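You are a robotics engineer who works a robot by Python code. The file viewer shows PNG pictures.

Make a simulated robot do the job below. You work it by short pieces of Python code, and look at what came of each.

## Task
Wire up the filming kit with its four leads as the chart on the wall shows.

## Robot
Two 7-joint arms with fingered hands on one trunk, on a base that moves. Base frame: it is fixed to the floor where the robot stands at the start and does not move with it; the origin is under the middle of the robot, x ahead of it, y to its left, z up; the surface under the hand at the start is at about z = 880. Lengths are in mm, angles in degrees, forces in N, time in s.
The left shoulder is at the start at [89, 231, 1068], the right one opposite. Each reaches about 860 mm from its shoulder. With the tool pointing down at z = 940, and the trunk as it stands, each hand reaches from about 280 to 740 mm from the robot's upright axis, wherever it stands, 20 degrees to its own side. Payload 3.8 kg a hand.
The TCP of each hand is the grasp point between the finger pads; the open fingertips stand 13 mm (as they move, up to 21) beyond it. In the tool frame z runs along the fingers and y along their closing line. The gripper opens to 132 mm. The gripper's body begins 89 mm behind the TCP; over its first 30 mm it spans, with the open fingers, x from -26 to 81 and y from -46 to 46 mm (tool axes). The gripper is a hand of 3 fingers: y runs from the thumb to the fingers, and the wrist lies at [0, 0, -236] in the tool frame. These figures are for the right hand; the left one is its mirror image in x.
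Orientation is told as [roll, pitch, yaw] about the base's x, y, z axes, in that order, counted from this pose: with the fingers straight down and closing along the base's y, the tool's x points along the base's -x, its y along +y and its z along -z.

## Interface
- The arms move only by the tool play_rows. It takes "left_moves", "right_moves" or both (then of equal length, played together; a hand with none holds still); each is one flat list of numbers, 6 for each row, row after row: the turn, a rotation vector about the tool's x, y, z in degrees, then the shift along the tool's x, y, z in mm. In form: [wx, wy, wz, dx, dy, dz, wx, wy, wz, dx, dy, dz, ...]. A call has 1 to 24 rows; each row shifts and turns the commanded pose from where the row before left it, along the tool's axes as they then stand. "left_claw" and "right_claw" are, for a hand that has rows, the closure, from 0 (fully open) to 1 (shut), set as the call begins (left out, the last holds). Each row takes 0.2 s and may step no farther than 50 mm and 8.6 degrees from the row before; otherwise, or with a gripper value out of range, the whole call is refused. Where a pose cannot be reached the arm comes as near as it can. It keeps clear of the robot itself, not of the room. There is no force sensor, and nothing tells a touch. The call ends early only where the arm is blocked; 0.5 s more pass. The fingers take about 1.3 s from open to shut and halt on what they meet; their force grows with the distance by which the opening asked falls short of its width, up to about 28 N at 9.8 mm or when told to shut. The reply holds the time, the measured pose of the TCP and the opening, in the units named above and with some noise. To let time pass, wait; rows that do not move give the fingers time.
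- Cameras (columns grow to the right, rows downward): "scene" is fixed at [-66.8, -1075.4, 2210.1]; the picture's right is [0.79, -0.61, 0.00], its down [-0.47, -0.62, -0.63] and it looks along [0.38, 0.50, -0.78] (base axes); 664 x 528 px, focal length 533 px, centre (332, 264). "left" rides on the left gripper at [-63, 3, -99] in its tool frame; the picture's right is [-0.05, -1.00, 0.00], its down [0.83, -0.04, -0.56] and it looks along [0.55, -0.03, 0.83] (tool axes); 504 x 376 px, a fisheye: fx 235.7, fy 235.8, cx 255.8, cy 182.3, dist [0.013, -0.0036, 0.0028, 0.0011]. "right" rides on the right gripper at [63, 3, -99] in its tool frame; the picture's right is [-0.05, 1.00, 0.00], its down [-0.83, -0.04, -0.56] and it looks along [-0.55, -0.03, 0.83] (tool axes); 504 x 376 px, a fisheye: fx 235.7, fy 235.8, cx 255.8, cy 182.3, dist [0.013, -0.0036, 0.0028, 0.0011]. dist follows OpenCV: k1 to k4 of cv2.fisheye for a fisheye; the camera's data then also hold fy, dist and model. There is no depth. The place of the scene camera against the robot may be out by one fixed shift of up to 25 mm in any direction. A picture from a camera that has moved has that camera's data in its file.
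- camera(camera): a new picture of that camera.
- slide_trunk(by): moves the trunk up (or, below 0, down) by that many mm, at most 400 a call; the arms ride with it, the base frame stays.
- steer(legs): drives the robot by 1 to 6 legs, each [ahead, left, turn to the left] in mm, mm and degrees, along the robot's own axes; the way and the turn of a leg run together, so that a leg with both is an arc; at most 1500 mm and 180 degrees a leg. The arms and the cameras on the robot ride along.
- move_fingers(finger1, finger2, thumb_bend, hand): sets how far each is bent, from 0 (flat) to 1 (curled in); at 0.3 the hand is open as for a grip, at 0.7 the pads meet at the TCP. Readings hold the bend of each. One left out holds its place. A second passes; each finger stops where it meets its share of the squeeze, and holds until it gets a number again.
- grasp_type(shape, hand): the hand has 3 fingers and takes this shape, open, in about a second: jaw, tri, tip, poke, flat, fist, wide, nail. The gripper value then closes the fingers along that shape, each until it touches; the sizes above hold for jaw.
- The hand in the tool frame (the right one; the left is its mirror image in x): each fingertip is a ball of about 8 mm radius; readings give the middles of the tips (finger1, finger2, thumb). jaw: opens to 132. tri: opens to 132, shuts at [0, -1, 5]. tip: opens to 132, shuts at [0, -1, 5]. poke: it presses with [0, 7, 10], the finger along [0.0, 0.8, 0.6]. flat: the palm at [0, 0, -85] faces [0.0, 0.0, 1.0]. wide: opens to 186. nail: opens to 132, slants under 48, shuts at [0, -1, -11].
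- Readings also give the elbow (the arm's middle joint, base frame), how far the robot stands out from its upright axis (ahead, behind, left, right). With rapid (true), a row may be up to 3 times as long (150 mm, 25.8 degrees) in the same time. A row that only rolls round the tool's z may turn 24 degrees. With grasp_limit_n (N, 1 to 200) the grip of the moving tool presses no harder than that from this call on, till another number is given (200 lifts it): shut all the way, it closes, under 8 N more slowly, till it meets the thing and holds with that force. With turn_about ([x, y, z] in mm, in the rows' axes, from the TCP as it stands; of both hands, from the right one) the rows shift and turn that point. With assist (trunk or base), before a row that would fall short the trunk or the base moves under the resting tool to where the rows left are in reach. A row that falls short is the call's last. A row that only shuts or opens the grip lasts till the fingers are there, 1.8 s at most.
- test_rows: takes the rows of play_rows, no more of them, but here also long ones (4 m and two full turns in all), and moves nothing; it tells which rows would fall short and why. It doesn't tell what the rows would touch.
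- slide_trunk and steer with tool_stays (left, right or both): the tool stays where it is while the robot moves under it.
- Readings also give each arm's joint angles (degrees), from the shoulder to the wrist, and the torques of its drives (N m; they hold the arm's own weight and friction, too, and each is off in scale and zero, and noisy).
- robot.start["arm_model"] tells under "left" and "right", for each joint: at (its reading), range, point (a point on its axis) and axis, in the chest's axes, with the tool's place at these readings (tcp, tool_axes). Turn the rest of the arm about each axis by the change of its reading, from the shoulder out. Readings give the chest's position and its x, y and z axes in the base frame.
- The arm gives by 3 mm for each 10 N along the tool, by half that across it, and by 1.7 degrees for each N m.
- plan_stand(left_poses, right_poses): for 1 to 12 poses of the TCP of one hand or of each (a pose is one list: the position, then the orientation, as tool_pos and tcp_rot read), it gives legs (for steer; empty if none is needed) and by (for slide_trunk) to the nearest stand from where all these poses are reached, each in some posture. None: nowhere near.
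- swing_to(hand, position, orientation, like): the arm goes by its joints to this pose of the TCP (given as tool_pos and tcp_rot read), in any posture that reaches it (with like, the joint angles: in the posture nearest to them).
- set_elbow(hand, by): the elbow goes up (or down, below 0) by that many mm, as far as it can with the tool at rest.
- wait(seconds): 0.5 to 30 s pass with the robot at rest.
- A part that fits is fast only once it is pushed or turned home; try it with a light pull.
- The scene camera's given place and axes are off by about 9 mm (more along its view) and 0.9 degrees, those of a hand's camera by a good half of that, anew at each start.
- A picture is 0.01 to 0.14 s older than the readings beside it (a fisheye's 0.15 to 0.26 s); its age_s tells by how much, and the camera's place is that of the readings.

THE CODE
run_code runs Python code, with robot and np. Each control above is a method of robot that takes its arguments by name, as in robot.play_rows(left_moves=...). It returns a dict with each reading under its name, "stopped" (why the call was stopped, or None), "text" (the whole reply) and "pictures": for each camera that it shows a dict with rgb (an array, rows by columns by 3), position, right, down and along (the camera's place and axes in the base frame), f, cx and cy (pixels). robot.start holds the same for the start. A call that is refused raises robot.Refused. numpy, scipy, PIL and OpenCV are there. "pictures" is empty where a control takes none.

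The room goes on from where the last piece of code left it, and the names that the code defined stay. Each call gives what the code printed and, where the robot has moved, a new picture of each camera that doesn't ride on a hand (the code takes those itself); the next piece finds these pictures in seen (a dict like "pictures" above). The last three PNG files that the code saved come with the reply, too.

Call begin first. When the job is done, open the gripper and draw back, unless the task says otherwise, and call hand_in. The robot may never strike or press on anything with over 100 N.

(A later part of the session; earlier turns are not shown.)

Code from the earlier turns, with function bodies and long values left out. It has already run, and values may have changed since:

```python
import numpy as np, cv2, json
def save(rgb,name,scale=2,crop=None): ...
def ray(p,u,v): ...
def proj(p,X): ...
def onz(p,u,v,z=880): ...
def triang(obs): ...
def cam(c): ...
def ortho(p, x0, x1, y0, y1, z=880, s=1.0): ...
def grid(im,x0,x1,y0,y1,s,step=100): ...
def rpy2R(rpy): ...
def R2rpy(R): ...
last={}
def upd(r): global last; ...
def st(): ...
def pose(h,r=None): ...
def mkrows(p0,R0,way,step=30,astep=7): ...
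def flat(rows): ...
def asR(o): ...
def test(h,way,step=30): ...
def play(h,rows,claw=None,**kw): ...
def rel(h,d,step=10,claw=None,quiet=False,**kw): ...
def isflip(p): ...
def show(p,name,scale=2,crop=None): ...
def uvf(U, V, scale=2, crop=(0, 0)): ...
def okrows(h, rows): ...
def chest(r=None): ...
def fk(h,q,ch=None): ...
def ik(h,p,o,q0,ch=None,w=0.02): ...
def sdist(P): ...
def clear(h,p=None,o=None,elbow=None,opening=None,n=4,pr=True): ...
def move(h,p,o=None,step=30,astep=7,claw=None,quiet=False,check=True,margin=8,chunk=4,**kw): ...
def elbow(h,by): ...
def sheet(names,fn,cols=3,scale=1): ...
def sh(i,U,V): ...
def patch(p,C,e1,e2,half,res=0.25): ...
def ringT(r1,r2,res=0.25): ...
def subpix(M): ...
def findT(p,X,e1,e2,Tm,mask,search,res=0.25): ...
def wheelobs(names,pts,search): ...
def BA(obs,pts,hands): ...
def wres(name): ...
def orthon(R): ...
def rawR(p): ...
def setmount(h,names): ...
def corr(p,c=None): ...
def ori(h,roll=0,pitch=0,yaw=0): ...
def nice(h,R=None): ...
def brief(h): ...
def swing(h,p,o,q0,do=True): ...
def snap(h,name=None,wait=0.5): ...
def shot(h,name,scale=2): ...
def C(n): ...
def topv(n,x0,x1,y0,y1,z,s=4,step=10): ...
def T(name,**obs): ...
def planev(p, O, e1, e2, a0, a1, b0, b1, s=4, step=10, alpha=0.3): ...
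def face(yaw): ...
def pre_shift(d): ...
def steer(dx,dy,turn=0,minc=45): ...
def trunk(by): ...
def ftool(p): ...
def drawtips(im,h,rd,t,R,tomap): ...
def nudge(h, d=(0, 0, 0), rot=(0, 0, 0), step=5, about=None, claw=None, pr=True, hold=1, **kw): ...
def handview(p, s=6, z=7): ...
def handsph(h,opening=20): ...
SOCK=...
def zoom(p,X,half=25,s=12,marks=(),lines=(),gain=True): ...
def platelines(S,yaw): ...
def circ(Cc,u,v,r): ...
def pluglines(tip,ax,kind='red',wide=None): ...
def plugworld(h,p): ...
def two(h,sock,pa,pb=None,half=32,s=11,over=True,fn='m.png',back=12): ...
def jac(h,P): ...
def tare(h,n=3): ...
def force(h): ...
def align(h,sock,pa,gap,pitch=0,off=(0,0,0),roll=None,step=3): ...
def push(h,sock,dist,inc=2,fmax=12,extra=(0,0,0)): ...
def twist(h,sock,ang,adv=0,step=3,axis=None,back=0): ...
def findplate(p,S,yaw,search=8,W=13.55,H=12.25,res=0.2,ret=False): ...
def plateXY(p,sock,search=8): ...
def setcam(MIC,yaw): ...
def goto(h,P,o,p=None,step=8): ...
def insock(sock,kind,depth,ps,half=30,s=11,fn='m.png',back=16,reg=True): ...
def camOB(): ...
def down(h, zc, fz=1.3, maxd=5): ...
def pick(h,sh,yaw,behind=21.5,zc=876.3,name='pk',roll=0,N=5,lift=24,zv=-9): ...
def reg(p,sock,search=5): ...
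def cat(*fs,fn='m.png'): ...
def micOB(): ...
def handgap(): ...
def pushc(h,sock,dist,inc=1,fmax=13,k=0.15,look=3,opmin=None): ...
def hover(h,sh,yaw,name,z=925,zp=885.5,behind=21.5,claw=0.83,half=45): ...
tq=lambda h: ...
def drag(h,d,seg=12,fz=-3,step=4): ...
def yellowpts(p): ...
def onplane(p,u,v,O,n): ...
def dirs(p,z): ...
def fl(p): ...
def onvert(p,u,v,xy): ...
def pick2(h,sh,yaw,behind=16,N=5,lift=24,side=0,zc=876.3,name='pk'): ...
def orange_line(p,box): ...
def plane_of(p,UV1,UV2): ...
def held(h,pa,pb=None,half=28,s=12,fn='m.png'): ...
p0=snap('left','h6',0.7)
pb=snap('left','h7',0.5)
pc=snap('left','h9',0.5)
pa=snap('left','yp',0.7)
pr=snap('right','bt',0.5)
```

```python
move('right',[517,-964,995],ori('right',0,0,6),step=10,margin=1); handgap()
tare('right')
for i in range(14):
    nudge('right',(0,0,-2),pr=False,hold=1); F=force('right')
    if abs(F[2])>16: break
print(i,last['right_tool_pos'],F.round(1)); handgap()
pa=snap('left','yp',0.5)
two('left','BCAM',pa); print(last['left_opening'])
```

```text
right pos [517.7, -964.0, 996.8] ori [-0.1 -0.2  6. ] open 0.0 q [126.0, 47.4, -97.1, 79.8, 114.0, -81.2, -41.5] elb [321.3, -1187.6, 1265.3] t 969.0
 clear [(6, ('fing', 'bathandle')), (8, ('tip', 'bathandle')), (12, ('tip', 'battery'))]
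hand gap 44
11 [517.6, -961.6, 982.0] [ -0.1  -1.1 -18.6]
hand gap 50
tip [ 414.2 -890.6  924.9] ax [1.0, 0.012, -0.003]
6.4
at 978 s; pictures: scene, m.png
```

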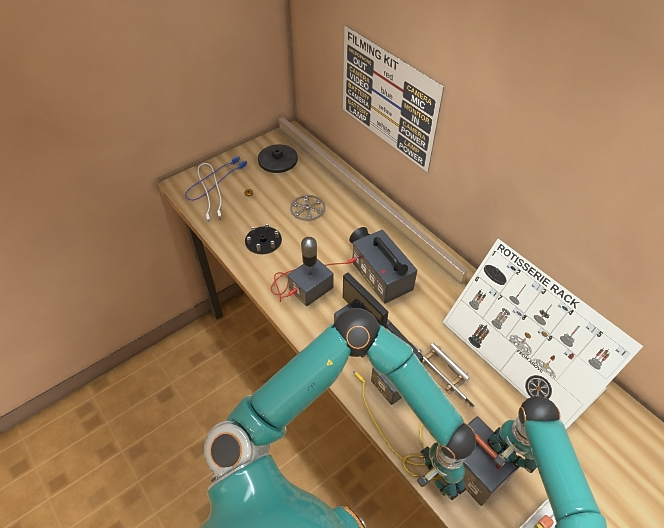

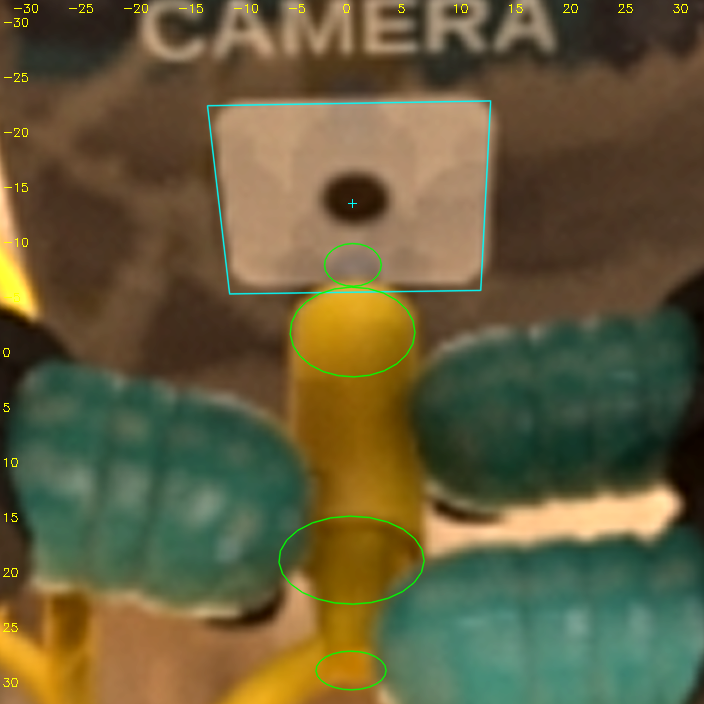

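```python
nudge('left',(7,-0.1,-0.3),step=3.5,pr=False)
tare('left')
push('left','BCAM',10,inc=1.25,fmax=2.5)
pa=snap('left','yp',0.5)
insock('BCAM','yellow',5,[pa])
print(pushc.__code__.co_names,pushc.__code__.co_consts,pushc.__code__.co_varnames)
```

```text
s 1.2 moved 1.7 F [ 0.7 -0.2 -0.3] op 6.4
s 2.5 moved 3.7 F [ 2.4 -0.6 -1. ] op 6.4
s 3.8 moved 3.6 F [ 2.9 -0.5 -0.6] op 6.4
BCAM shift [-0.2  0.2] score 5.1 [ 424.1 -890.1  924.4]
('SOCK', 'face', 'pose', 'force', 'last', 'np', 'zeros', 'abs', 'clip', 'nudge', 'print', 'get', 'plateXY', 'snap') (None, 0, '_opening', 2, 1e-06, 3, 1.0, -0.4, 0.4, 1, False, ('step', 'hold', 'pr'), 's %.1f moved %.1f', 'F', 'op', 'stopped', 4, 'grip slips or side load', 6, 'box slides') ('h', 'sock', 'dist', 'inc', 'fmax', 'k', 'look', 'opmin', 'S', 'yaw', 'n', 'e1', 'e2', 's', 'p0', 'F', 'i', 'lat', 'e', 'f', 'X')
at 983 s; pictures: scene, m.png
```

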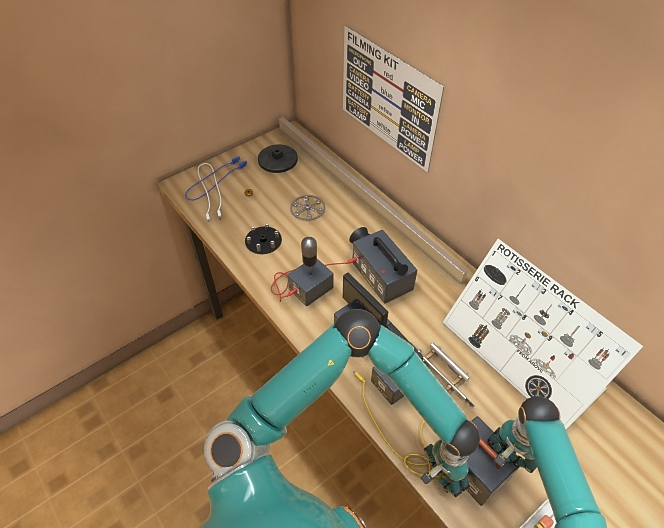

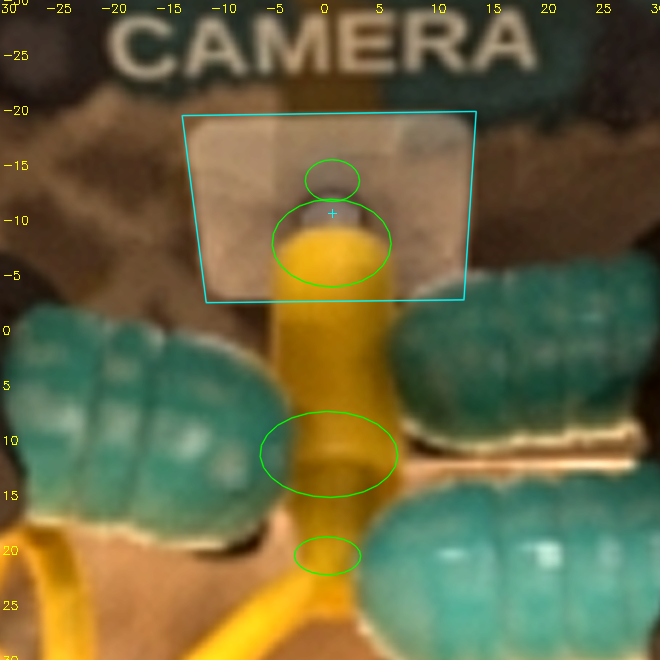

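```python
for d in ((0,0,0.5),(0,0,0.5),(0,0,0.5),(0,0,-1.5),(0,0,-0.5),(0,0,-0.5),(0,0,1.0)):
    nudge('left',d,pr=False,hold=1); F=force('left'); print(d,last['left_tool_pos'],F.round(1),last['left_opening'])
    if F[0]<1.3: break
pa=snap('left','yp',0.5)
insock('BCAM','yellow',1,[pa])
```

```text
(0, 0, 0.5) [393.8, -891.7, 912.3] [ 3.  -0.4  0.1] 6.4
(0, 0, 0.5) [394.2, -892.6, 914.4] [ 3.1 -0.2  0.8] 6.4
(0, 0, 0.5) [394.2, -891.6, 916.2] [ 2.9 -0.3  1.4] 6.3
(0, 0, -1.5) [394.4, -892.6, 914.7] [ 2.5 -0.8 -0.5] 6.3
(0, 0, -0.5) [394.4, -892.2, 914.4] [ 2.3 -0.2 -1. ] 6.3
(0, 0, -0.5) [394.4, -892.1, 914.3] [ 2.1 -0.1 -0.5] 6.3
(0, 0, 1.0) [394.4, -892.1, 914.3] [ 2.1 -0.1 -0.4] 6.3
BCAM shift [ 0.1 -1.1] score 4.8 [ 425.5 -890.4  924.4]
at 988 s; pictures: scene, m.png
```

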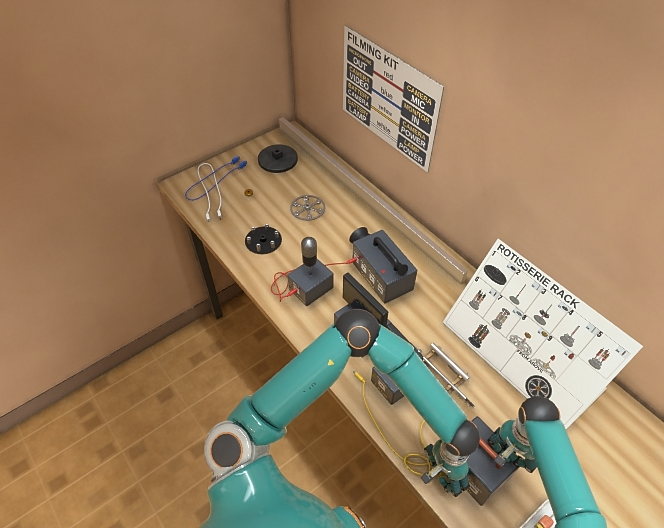

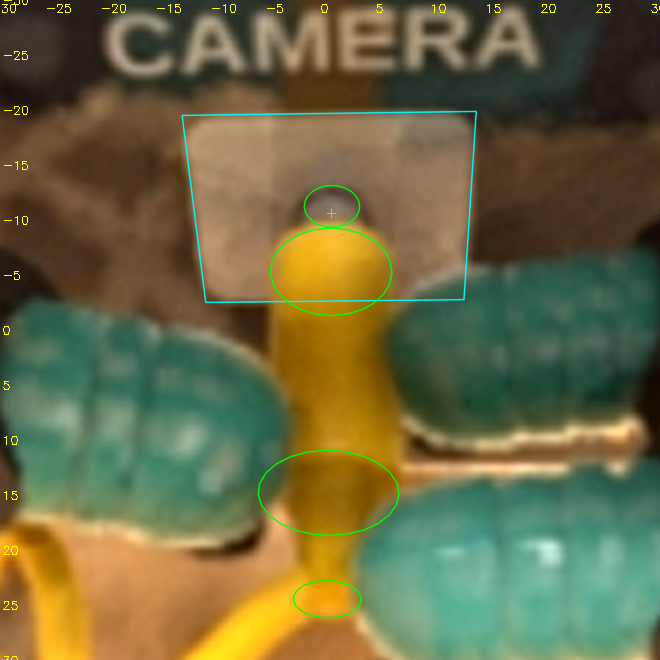

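```python
SOCK['BCAM']=(np.array([425.0,-890.4,924.4]),0.5)
nudge('left',claw=1.0,grasp_limit_n=18,hold=2)
pushc('left','BCAM',14,inc=1.5,fmax=8,look=100)
pa=snap('left','yp',0.5)
insock('BCAM','yellow',4,[pa]); print(last['left_opening'],last['left_fingertips'],nice('left'))
```

```text
left [394.4, -892.1, 914.3] [ 0.1 -0.1 -3.2] op 5.1 tq [14.86, 5.93, 4.66, -3.63, -0.31, 0.25, -0.01] tips [[-12.0, 8.7, -11.0], [11.8, 9.9, -11.0], [-0.4, -12.0, -13.3]]
s 1.5 moved 0.2 F [ 4.1 -0.8 -1.5] op 4.6
s 3.0 moved 1.1 F [ 5.7 -0.5 -1. ] op 4.6
s 4.5 moved 2.4 F [ 7.  -0.7 -0.1] op 4.6
s 6.0 moved 2.9 F [ 8.2 -0.2  0.5] op 4.5
BCAM shift [ 1.2 -0.9] score 4.4 [ 426.  -891.6  924.4]
4.5 [[-12.0, 8.7, -11.0], [11.8, 9.9, -11.0], [-0.4, -12.0, -13.3]] [ 0.1  0.1 -3.1]
at 991 s; pictures: scene, m.png
```

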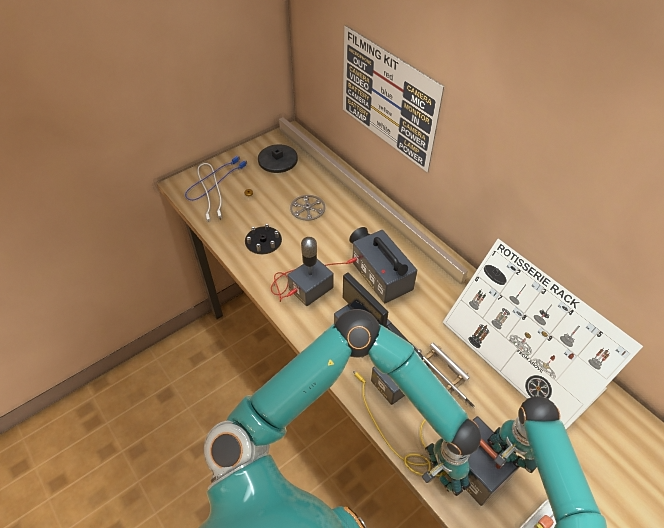

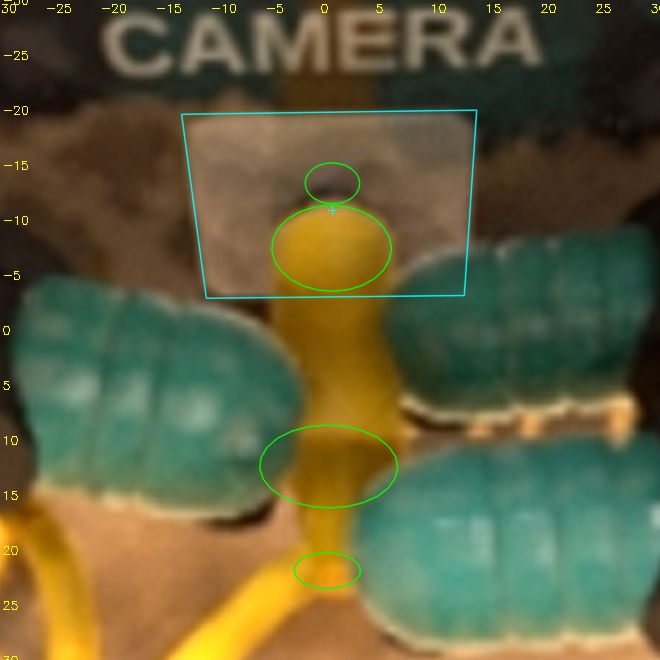

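```python
nudge('left',claw=1.0,grasp_limit_n=24,hold=1)
pushc('left','BCAM',16,inc=1.5,fmax=17,look=100)
pa=snap('left','yp',0.5)
insock('BCAM','yellow',9.5,[pa]); print(last['left_opening'],last['left_fingertips'],nice('left'),last['left_tool_pos'],force('right'))
```

```text
left [397.4, -892.1, 914.1] [ 0.1  0.1 -3.1] op 3.8 tq [15.97, 7.57, 4.31, -6.31, -1.49, 0.68, -0.04] tips [[-12.0, 8.7, -11.0], [11.8, 9.9, -11.0], [-0.7, -10.7, -12.8]]
s 1.5 moved 0.4 F [ 9.9 -0.4  1.1] op 3.9
s 3.0 moved 2.4 F [ 8.4 -0.5 -1.2] op 3.9
s 4.5 moved 4.2 F [ 8.4 -0.6 -0.1] op 3.9
s 6.0 moved 4.6 F [10.5 -1.1 -1.4] op 3.9
s 7.5 moved 4.2 F [13.3 -0.9 -0.4] op 3.7
s 9.0 moved 4.5 F [16.3 -1.3 -2.1] op 3.7
s 10.5 moved 4.2 F [18.5 -1.1 -1.3] op 3.7
BCAM shift [0.5 0.2] score 3.0 [ 424.8 -890.9  924.4]
3.7 [[-13.2, 8.3, -11.8], [11.5, 10.7, -10.2], [-0.7, -10.7, -12.8]] [ 0.2  0.3 -3.2] [401.6, -892.0, 915.7] [ -4.3  -1.8 -15. ]
at 996 s; pictures: scene, m.png
```

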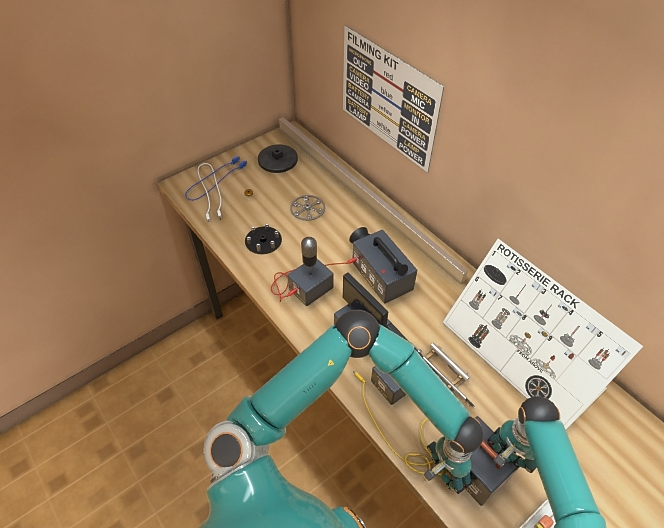

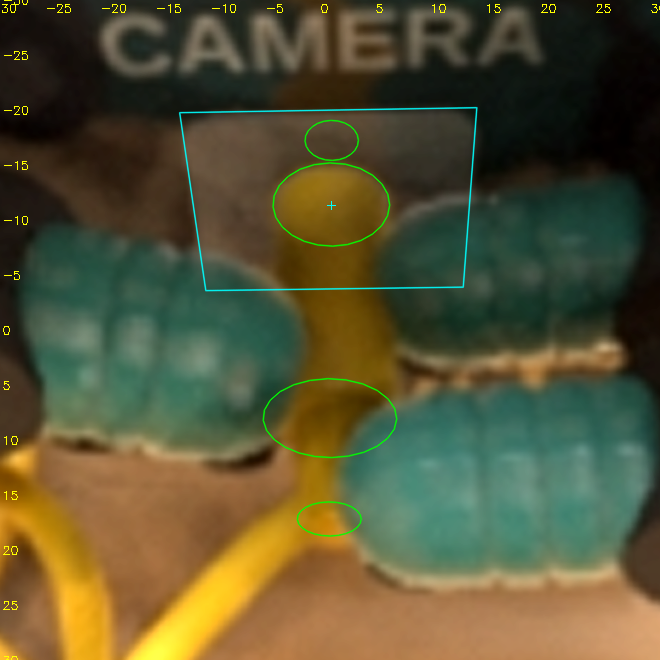

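```python
for i in range(8):
    nudge('left',(-1.5,0,0.1),pr=False,hold=1); F=force('left'); print(last['left_tool_pos'],F.round(1))
    if F[0]<-2.5: break
nudge('left',(1.5,0,0),pr=False)
nudge('left',claw=0.8,grasp_limit_n=200,hold=4)
pa=snap('left','yp',0.5)
nudge('left',(-10,0,30),step=10)
nudge('right',(0,0,50),step=10)
move('right',[500,-1030,1050],ori('right',0,0,20))
move('right',[385,-1060,1020],ori('right',0,-10,80),claw=0.45)
move('right',[392,-1035,918],ori('right',0,-25,88),step=20); handgap()
pr=snap('right','yo',0.5)
insock('BCAM','yellow',9.5,[pa,pr],reg=False)
```

```text
[401.5, -892.1, 915.7] [16.8 -1.2 -1.7]
[401.4, -892.0, 915.7] [14.3 -1.4 -1.8]
[401.3, -892.0, 915.7] [11.5 -1.4 -1.5]
[401.2, -891.4, 915.6] [ 7.  -0.3 -0.7]
[401.1, -891.5, 915.6] [ 5.7 -1.3 -1.1]
[400.9, -891.3, 915.7] [ 2.4  0.6 -0.2]
[401.2, -892.0, 915.5] [-0.8  0.6  0.1]
[400.9, -891.9, 915.7] [-4.7  0.5  1.4]
left [400.3, -891.4, 915.4] [ 0.1  0.  -3.1] op 25.2 tq [14.71, 5.21, 4.9, -2.83, 0.06, 0.1, 0.01] tips [[-12.5, 21.5, -10.8], [11.4, 20.9, -9.1], [-0.3, -22.9, -12.0]]
left [389.5, -892.6, 945.8] [ 0.1  0.  -3.1] op 25.2 tq [14.63, 4.99, 5.04, -3.05, 0.03, 0.07, 0.02] tips [[-12.5, 21.5, -10.8], [11.4, 20.9, -9.1], [-0.3, -22.9, -12.0]]
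right [518.1, -963.0, 1020.7] [-0.  -0.2  6. ] op 0.0 tq [16.6, 4.15, 5.66, -1.31, -0.09, 0.06, 0.1] tips [[12.2, 1.2, -12.8], [-11.4, 1.2, -12.8], [0.0, -3.1, -15.4]]
right pos [499.3, -1030.0, 1051.0] ori [ 0.  -0.1 20. ] open 0.0 q [125.1, 58.3, -92.5, 85.5, 113.5, -87.6, -58.9] elb [289.6, -1248.0, 1286.9] t 1007.5
 clear [(43, ('fing', 'bathandle')), (47, ('tip', 'bathandle')), (71, ('tip', 'battery'))]
right pos [384.4, -1060.2, 1020.3] ori [ 0.1 -9.9 80.1] open 72.2 q [117.5, 82.0, -81.7, 119.8, 112.7, -78.5, -107.6] elb [215.1, -1351.8, 1254.3] t 1009.9
 clear [(73, ('tip', 'battery')), (83, ('fing', 'battery')), (96, ('fing', 'bathandle'))]
right pos [392.8, -1037.1, 917.3] ori [  0.1 -25.   88.1] open 72.2 q [100.9, 82.4, -85.3, 120.3, 109.4, -54.6, -125.2] elb [213.1, -1371.2, 1202.4] t 1012.2
 clear [(29, ('tip', 'tray')), (30, ('fing', 'tray')), (37, ('tip', 'battery'))]
hand gap 87
at 1013 s; pictures: scene, m.png
```

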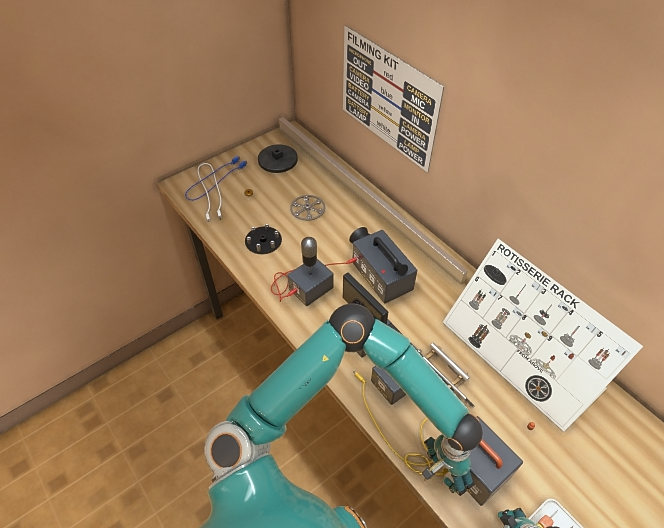

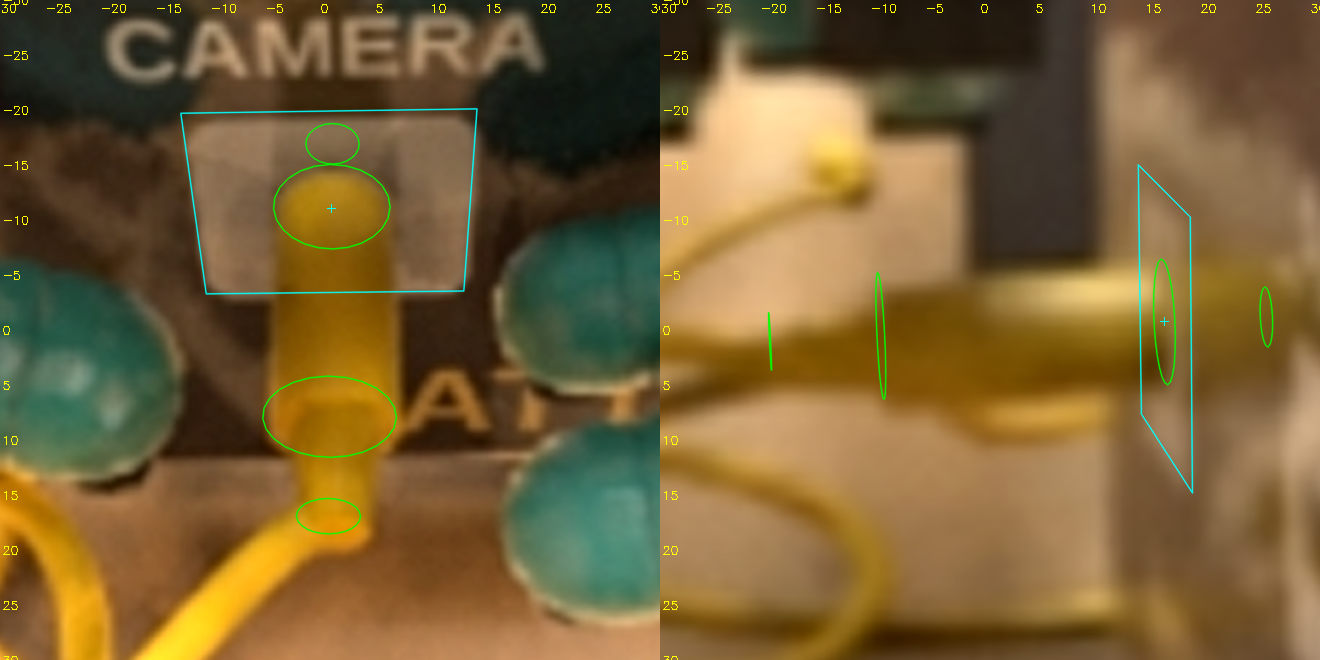

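```python
move('right',[300,-1060,1060],ori('right',0,0,30))
move('left',[340,-850,1030],ori('left',0,0,0),claw=0.5)
move('left',[300,-680,1080],ori('left',0,0,0))
pa=snap('left','ov',0.5); show(pa,'a')
save(topv(pa,300,560,-950,-480,882,s=2.5,step=50),'m.png',1)
```

```text
right pos [299.8, -1057.7, 1059.8] ori [ 0.  -0.1 29.6] open 72.2 q [126.0, 81.1, -80.8, 131.7, 118.3, -87.4, -42.7] elb [206.5, -1342.3, 1293.2] t 1015.6
 clear [(140, ('tip', 'tray')), (145, ('tip', 'battery')), (154, ('fing', 'tray'))]
left pos [340.2, -848.8, 1032.2] ori [-0.  -0.2  0. ] open 66.0 q [147.3, 49.0, -105.7, 113.7, 125.5, -67.2, -9.8] elb [265.7, -576.1, 1368.7] t 1016.9
 clear [(74, ('tip', 'battery')), (82, ('fing', 'battery')), (108, ('tip', 'bathandle'))]
left pos [299.7, -679.3, 1078.8] ori [-0.3 -0.2 -0.1] open 66.0 q [152.0, 84.1, -104.9, 130.2, 125.0, -83.3, -21.0] elb [170.0, -412.1, 1330.0] t 1018.6
 clear [(140, ('tip', 'lamppanel')), (142, ('fing', 'lamppanel')), (146, ('hbox', 'lamppanel'))]
at 1019 s; pictures: scene, a.png, m.png
```

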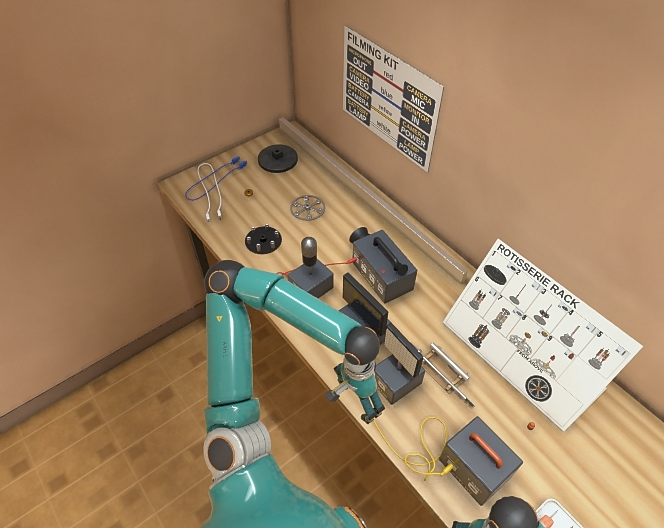

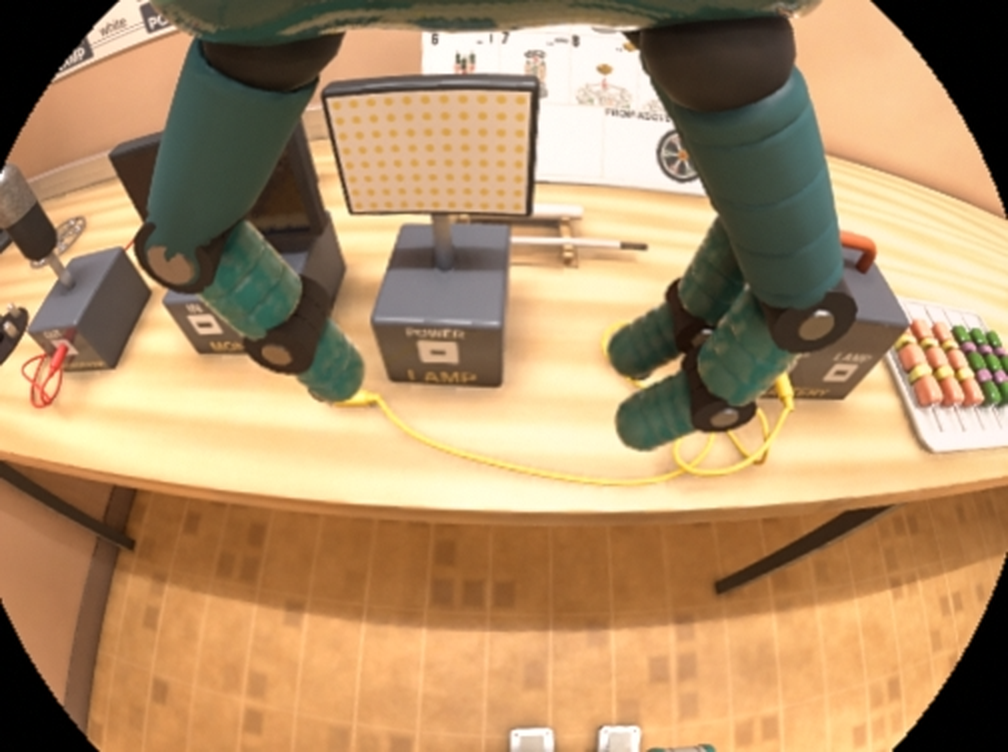

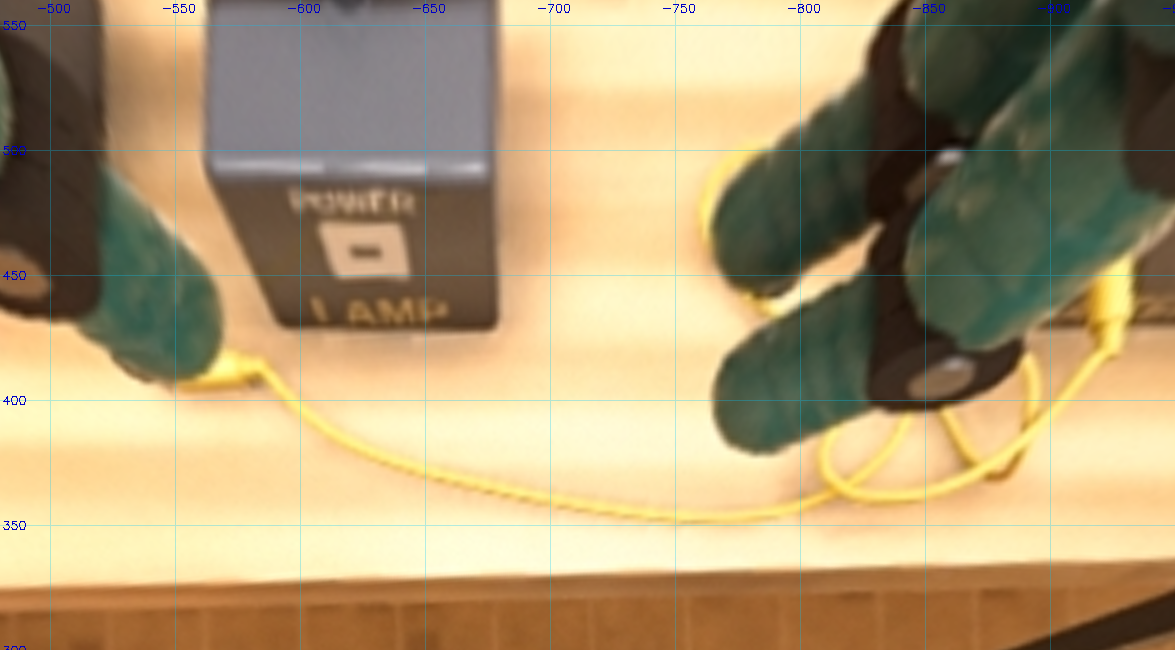

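```python
move('left',[300,-640,1080],ori('left',0,0,-30))
steer(-10,740)
move('left',[370,230,1030],ori('left',0,0,-60),claw=0.8)
pa=snap('left','w1',0.5); show(pa,'a')
save(topv(pa,300,680,100,490,882,s=2.5,step=50),'m.png',1)
```

```text
left pos [299.2, -639.6, 1080.9] ori [ -0.3   0.1 -30. ] open 66.0 q [147.5, 91.5, -101.6, 130.4, 122.9, -88.4, -55.8] elb [147.2, -381.4, 1309.5] t 1021.2
 clear [(123, ('fing', 'lamppanel')), (127, ('tip', 'lamppanel')), (151, ('hbox', 'lamppanel'))]
shift clearance [(79, ('upper', 'wallL')), (117, ('tip', 'battery'))]
base [-43.0, -133.3, -0.1]
left pos [290.0, 104.0, 1079.0] ori [ -0.3   0.  -30.1] open 66.0 q [147.5, 91.6, -101.6, 130.4, 122.9, -88.4, -55.9] elb [138.8, 362.1, 1308.7] t 1028.0
right pos [290.5, -314.3, 1061.4] ori [ 0.  -0.2 29.7] open 72.2 q [127.4, 81.6, -78.6, 131.6, 119.7, -89.2, -42.3] elb [203.1, -599.7, 1283.7] t 1028.0
left pos [372.3, 227.4, 1031.5] ori [  0.1   0.1 -59.8] open 26.0 q [132.3, 99.4, -103.2, 113.5, 110.3, -88.8, -111.8] elb [121.0, 387.4, 1262.6] t 1030.5
 clear [(51, ('upper', 'wallL')), (55, ('forearm', 'wallL')), (188, ('tip', 'disc'))]
at 1031 s; pictures: scene, a.png, m.png
```

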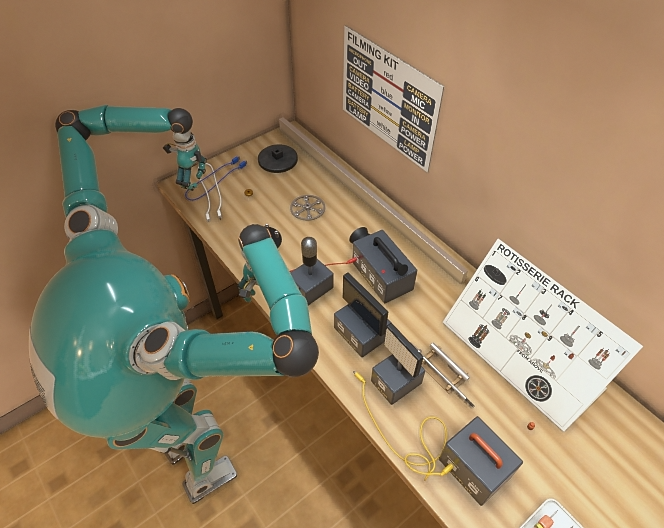

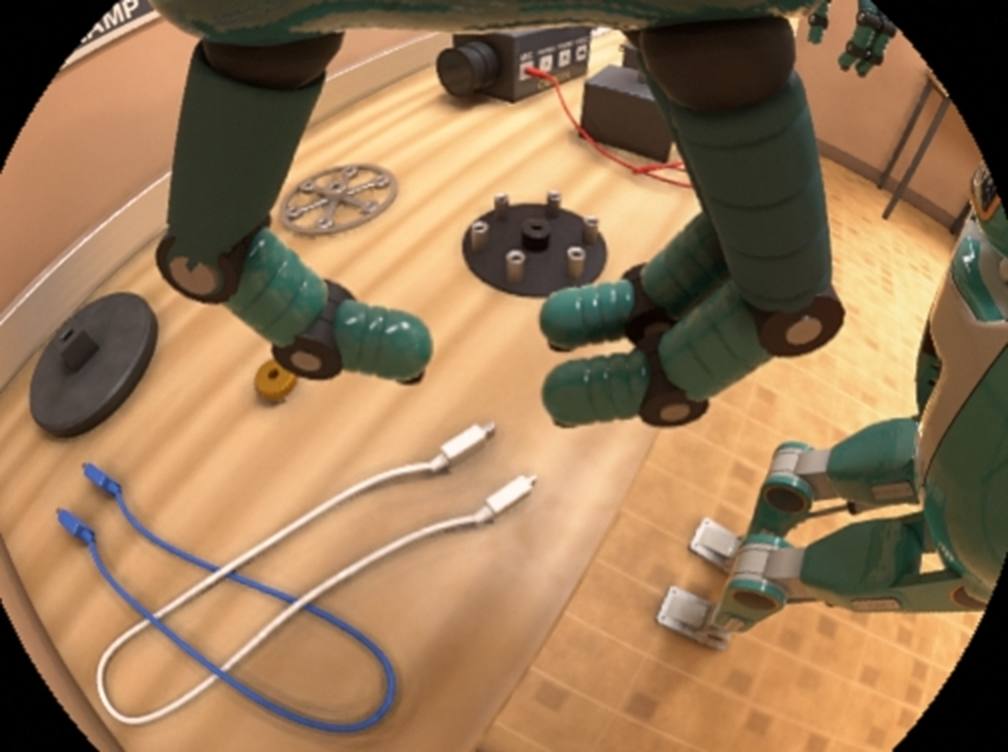

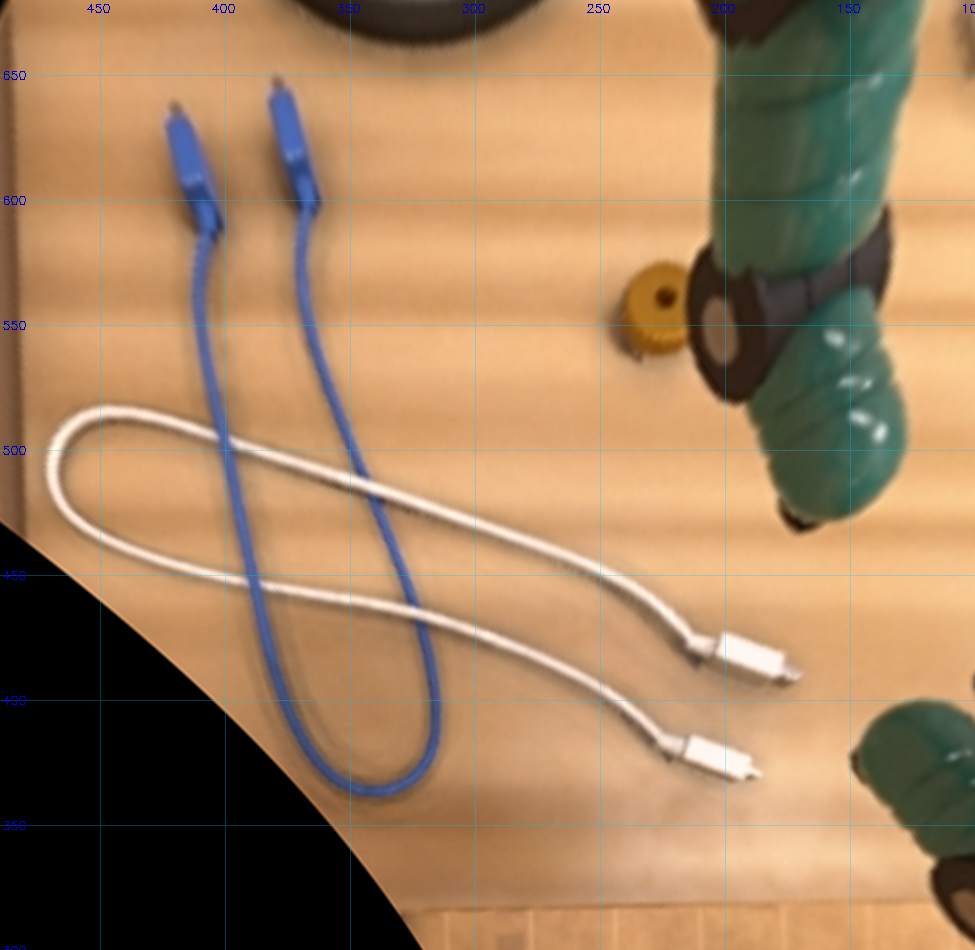

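```python
upd(robot.grasp_type(shape='jaw',hand='left'))
nudge('left',claw=0.82,hold=4)
move('left',[417,193,935],ori('left',0,0,-108))
pa=snap('left','w2',0.5); show(pa,'a')
save(topv(pa,350,450,150,250,887,s=9,step=10),'m.png',1); print(pa['position'])
```

```text
left [372.1, 227.3, 1031.6] [  0.2   0.1 -59.7] op 25.0 tq [8.4, -1.99, 5.92, -2.15, 0.01, 0.07, 0.0] tips [[-11.5, 20.7, 4.8], [11.9, 20.6, 4.8], [0.2, -20.8, 4.0]]
left pos [416.3, 193.3, 934.6] ori [   0.     0.1 -108.6] open 24.6 q [122.3, 87.3, -109.0, 109.9, 104.9, -72.1, -156.7] elb [183.5, 362.1, 1257.2] t 1039.5
 clear [(76, ('upper', 'wallL')), (80, ('forearm', 'wallL')), (115, ('fing', 'disc'))]
[ 432.7  263.5 1036.5]
at 1040 s; pictures: scene, a.png, m.png
```

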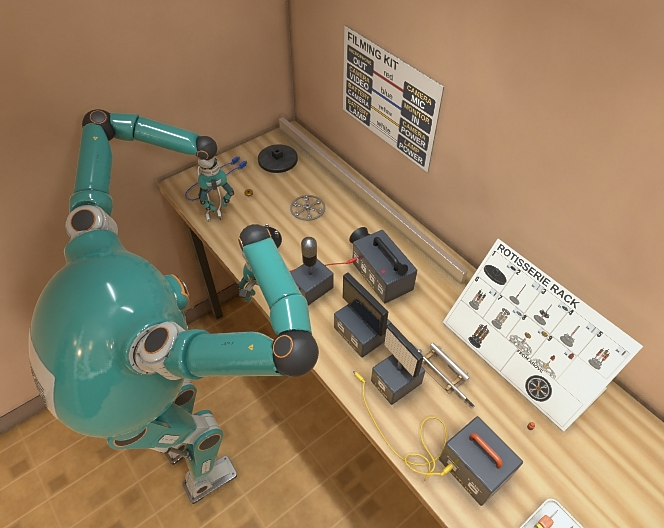

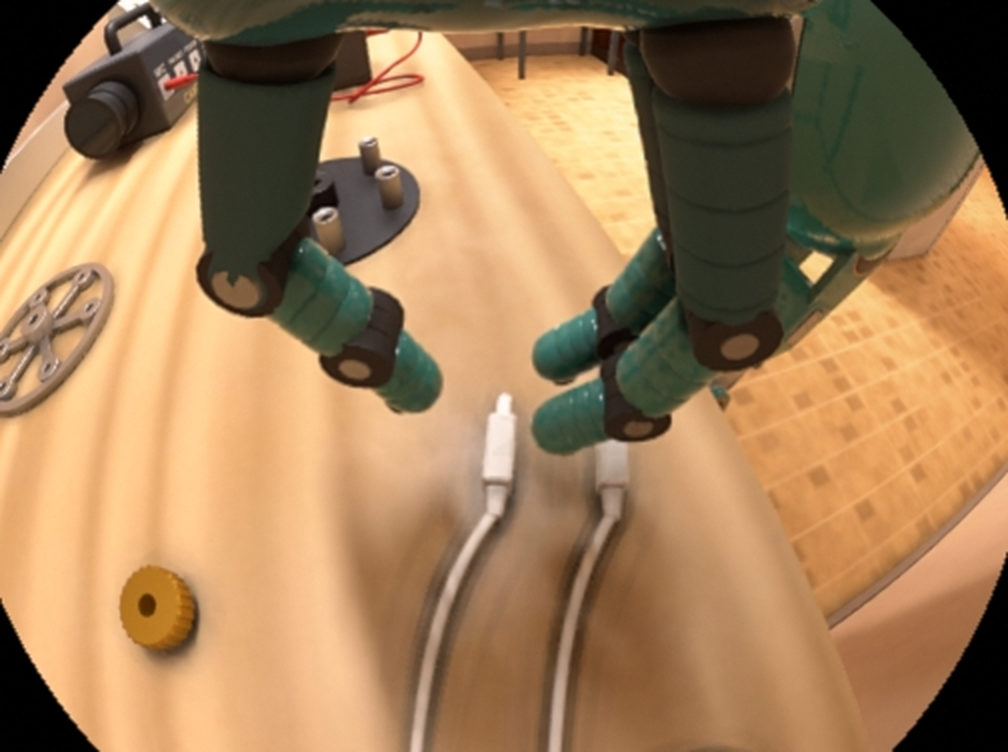

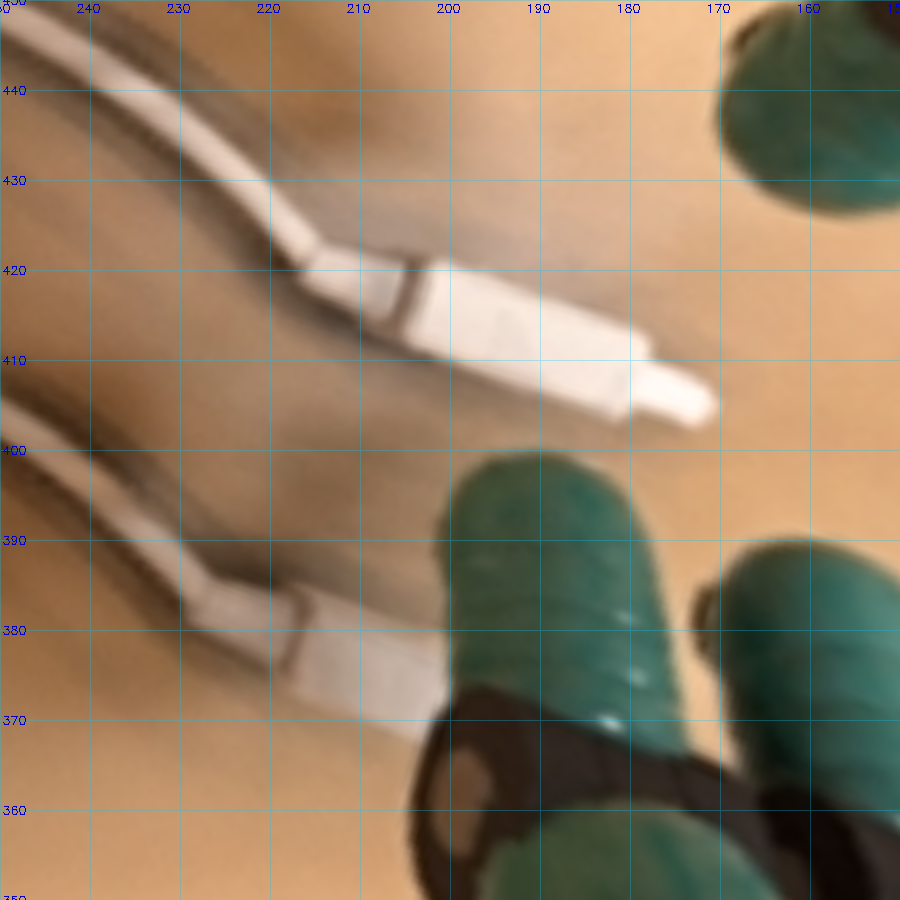

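```python
o=ori('left',0,0,-111)
goto('left',[413.1,195,915],o,p=pa)
tare('left')
goto('left',[413.1,195,896.5],o,step=5)
down('left',893,maxd=6)
nudge('left',(0,0,0.7),pr=False)
pa=snap('left','w3',0.5)
nudge('left',claw=1.0,grasp_limit_n=10,hold=4)
pb=snap('left','w4',0.5)
nudge('left',(0,0,16),step=8)
pc=snap('left','w5',0.5)
save(np.hstack([handview(p,6,5) for p in (pa,pb,pc)]),'m.png',1)
```

```text
touch [414.1, 194.5, 893.1] [-0.5 -0.1 -2.1]
left [414.4, 194.2, 893.3] [  -0.2    0.2 -111.3] op 5.8 tq [9.71, 1.12, 4.82, -1.44, 0.1, -0.2, 0.0] tips [[-12.1, 11.2, 4.8], [12.0, 10.1, 5.2], [-0.3, -11.4, 4.4]]
left [413.2, 195.7, 910.2] [  -0.3    0.1 -111.2] op 5.8 tq [11.35, 1.06, 5.99, -1.98, 0.1, 0.01, -0.02] tips [[-12.1, 11.2, 4.8], [12.0, 10.1, 5.2], [-0.3, -11.4, 4.4]]
at 1051 s; pictures: scene, m.png
```

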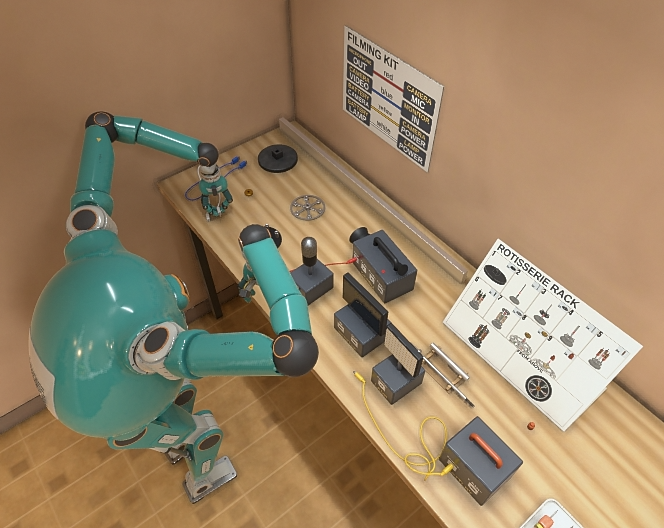

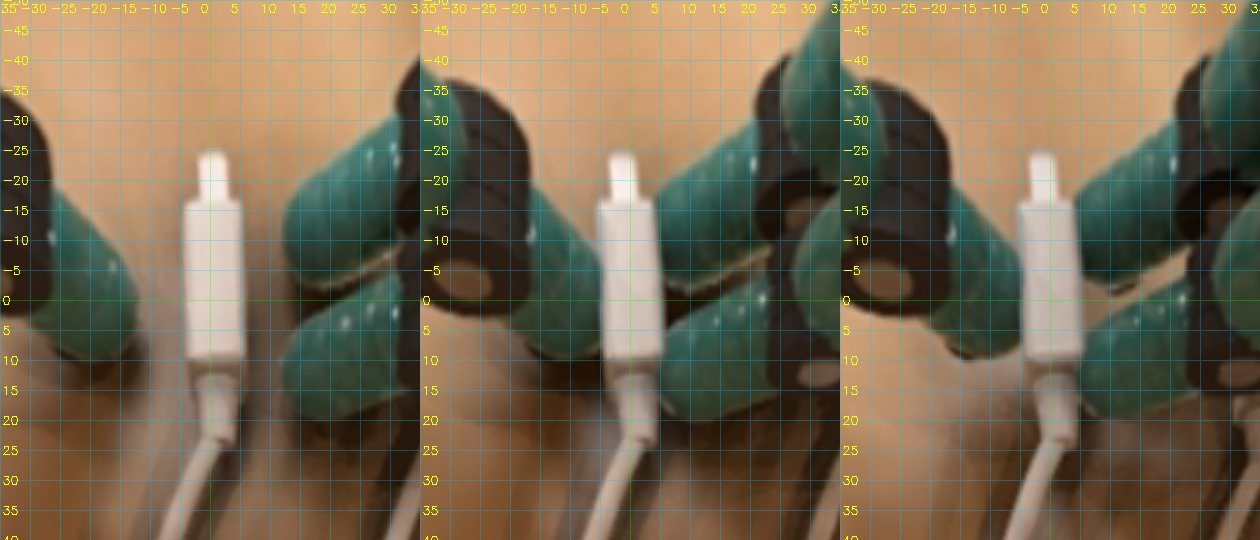

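```python
move('right',[240,-480,1080],ori('right',0,0,20))
nudge('left',claw=1.0,grasp_limit_n=15,hold=1,pr=False)
ims=[]
for P,yw in (([405,110,950],-100),([398,20,965],-95),([398,-70,975],-90)):
    move('left',P,ori('left',0,0,yw),step=12)
    sc=robot.camera(camera='scene')['pictures']['scene']; ims.append(sc['rgb'][130:280,150:300])
    print(last['left_opening'])
save(np.hstack(ims),'m.png',3)
pc=snap('left','w5',0.5); show(pc,'a')
```

```text
right pos [240.3, -480.9, 1080.4] ori [ 0.1 -0.2 20.1] open 72.3 q [122.6, 116.7, -74.6, 134.2, 122.1, -100.7, -63.0] elb [24.0, -678.3, 1246.6] t 1052.9
 clear [(194, ('fing', 'lamppanel')), (198, ('tip', 'lamppanel')), (216, ('tip', 'lampbase'))]
left pos [405.0, 109.9, 950.0] ori [   0.1   -0.1 -100.3] open 5.8 q [123.4, 78.5, -104.8, 114.4, 105.9, -72.4, -134.7] elb [220.6, 331.4, 1270.8] t 1056.1
 clear [(42, ('tip', 'disc')), (50, ('fing', 'disc')), (107, ('upper', 'wallL'))]
5.8
left pos [396.9, 20.4, 966.0] ori [  0.   -0.2 -94.9] open 5.8 q [129.9, 66.3, -104.5, 113.9, 110.3, -71.1, -118.1] elb [261.3, 273.1, 1286.9] t 1058.6
 clear [(29, ('tip', 'disc')), (44, ('fing', 'disc')), (126, ('body', 'disc'))]
5.8
left pos [399.1, -68.5, 974.8] ori [ -0.1   0.  -90. ] open 5.8 q [130.8, 51.4, -101.1, 106.2, 113.4, -71.2, -105.9] elb [297.2, 197.6, 1293.7] t 1060.6
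 clear [(41, ('tip', 'disc')), (55, ('fing', 'disc')), (121, ('tip', 'micbase'))]
5.8
at 1061 s; pictures: scene, m.png, a.png
```

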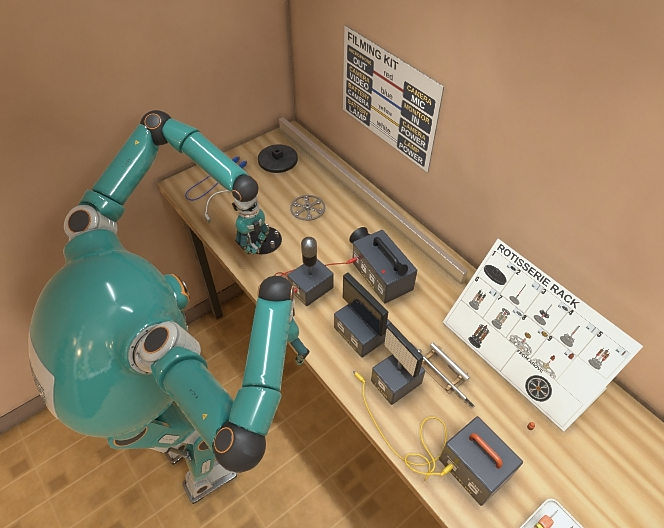

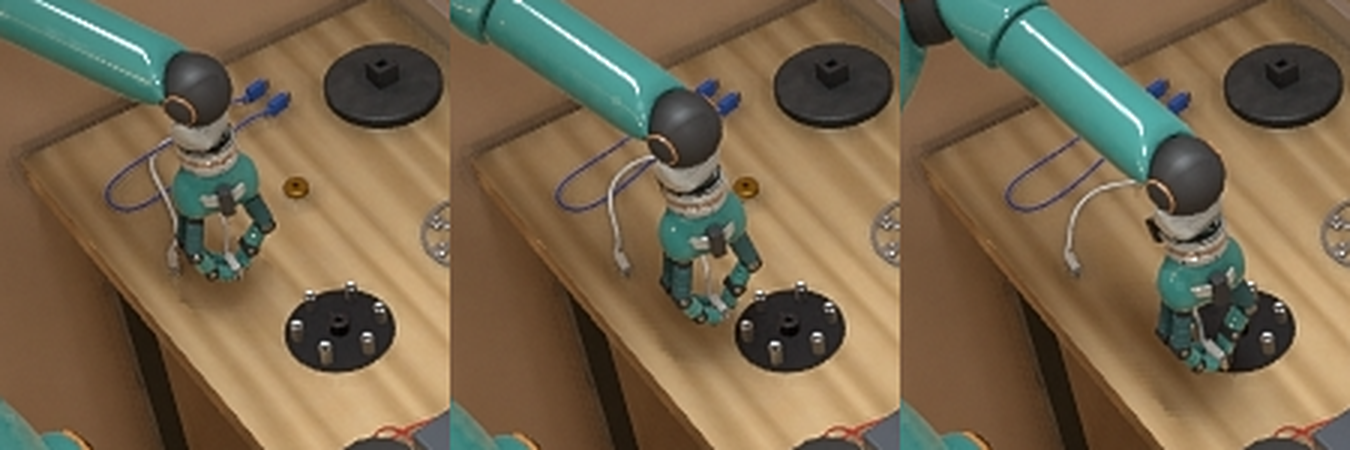

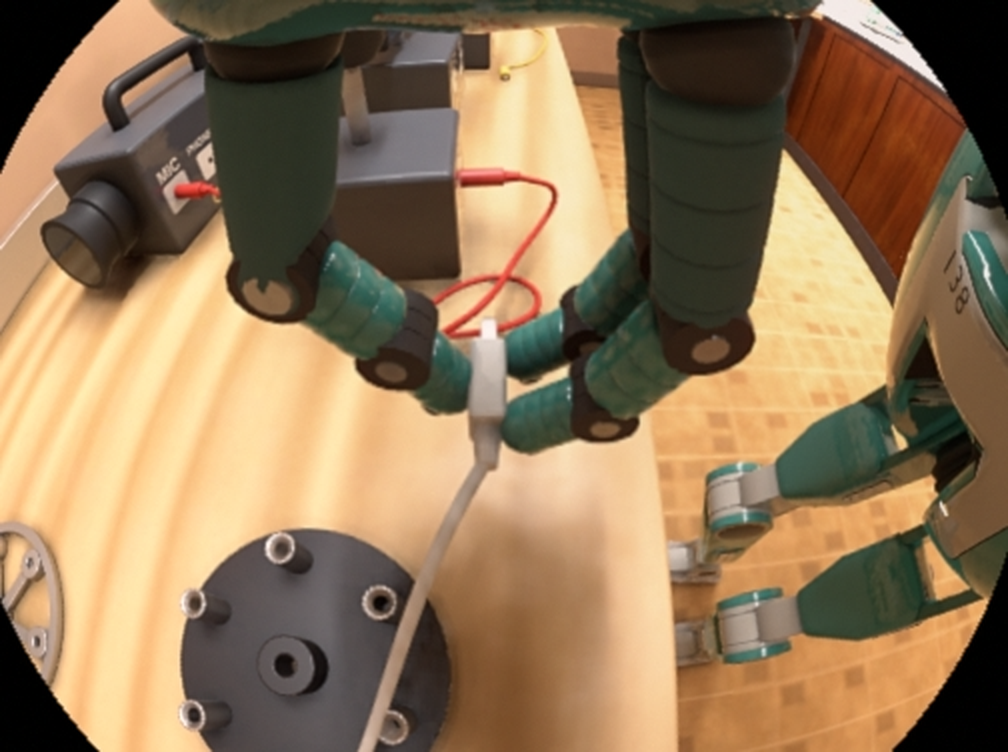

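```python
W=[([395,20,1150],ori('left',0,-15,-70)),([392,90,1350],ori('left',0,-50,-40)),([392,100,1560],ori('left',0,-75,-25))]
print(test('left',W).split('\n')[0])
ims=[]
for P,o in W:
    move('left',P,o,step=18,astep=4)
    sc=robot.camera(camera='scene')['pictures']['scene']; ims.append(sc['rgb'][0:300,130:330])
    print(last['left_opening'])
save(np.hstack(ims),'m.png',2)
```

```text
every row is in reach
left pos [395.1, 19.2, 1150.5] ori [ -0.1 -14.9 -69.6] open 5.8 q [142.7, 77.6, -93.8, 106.5, 127.2, -81.8, -102.0] elb [198.2, 310.0, 1328.5] t 1064.1
 clear [(128, ('upper', 'wallL')), (132, ('forearm', 'wallL')), (213, ('tip', 'disc'))]
5.8
left pos [390.8, 89.2, 1349.2] ori [  0.2 -50.1 -40.5] open 5.8 q [154.0, 97.6, -80.9, 104.5, 122.9, -77.6, -78.9] elb [96.7, 374.4, 1308.0] t 1068.1
 clear [(64, ('upper', 'wallL')), (68, ('forearm', 'wallL')), (240, ('wrist', 'wallL'))]
5.8
left pos [392.0, 98.6, 1560.8] ori [  1.2 -75.  -25.9] open 5.6 q [154.3, 82.7, -55.7, 84.4, 97.2, -84.6, -64.9] elb [137.6, 326.6, 1358.2] t 1073.4
 clear [(111, ('upper', 'wallL')), (115, ('forearm', 'wallL')), (252, ('wrist', 'wallL'))]
5.6
at 1073 s; pictures: scene, m.png
```

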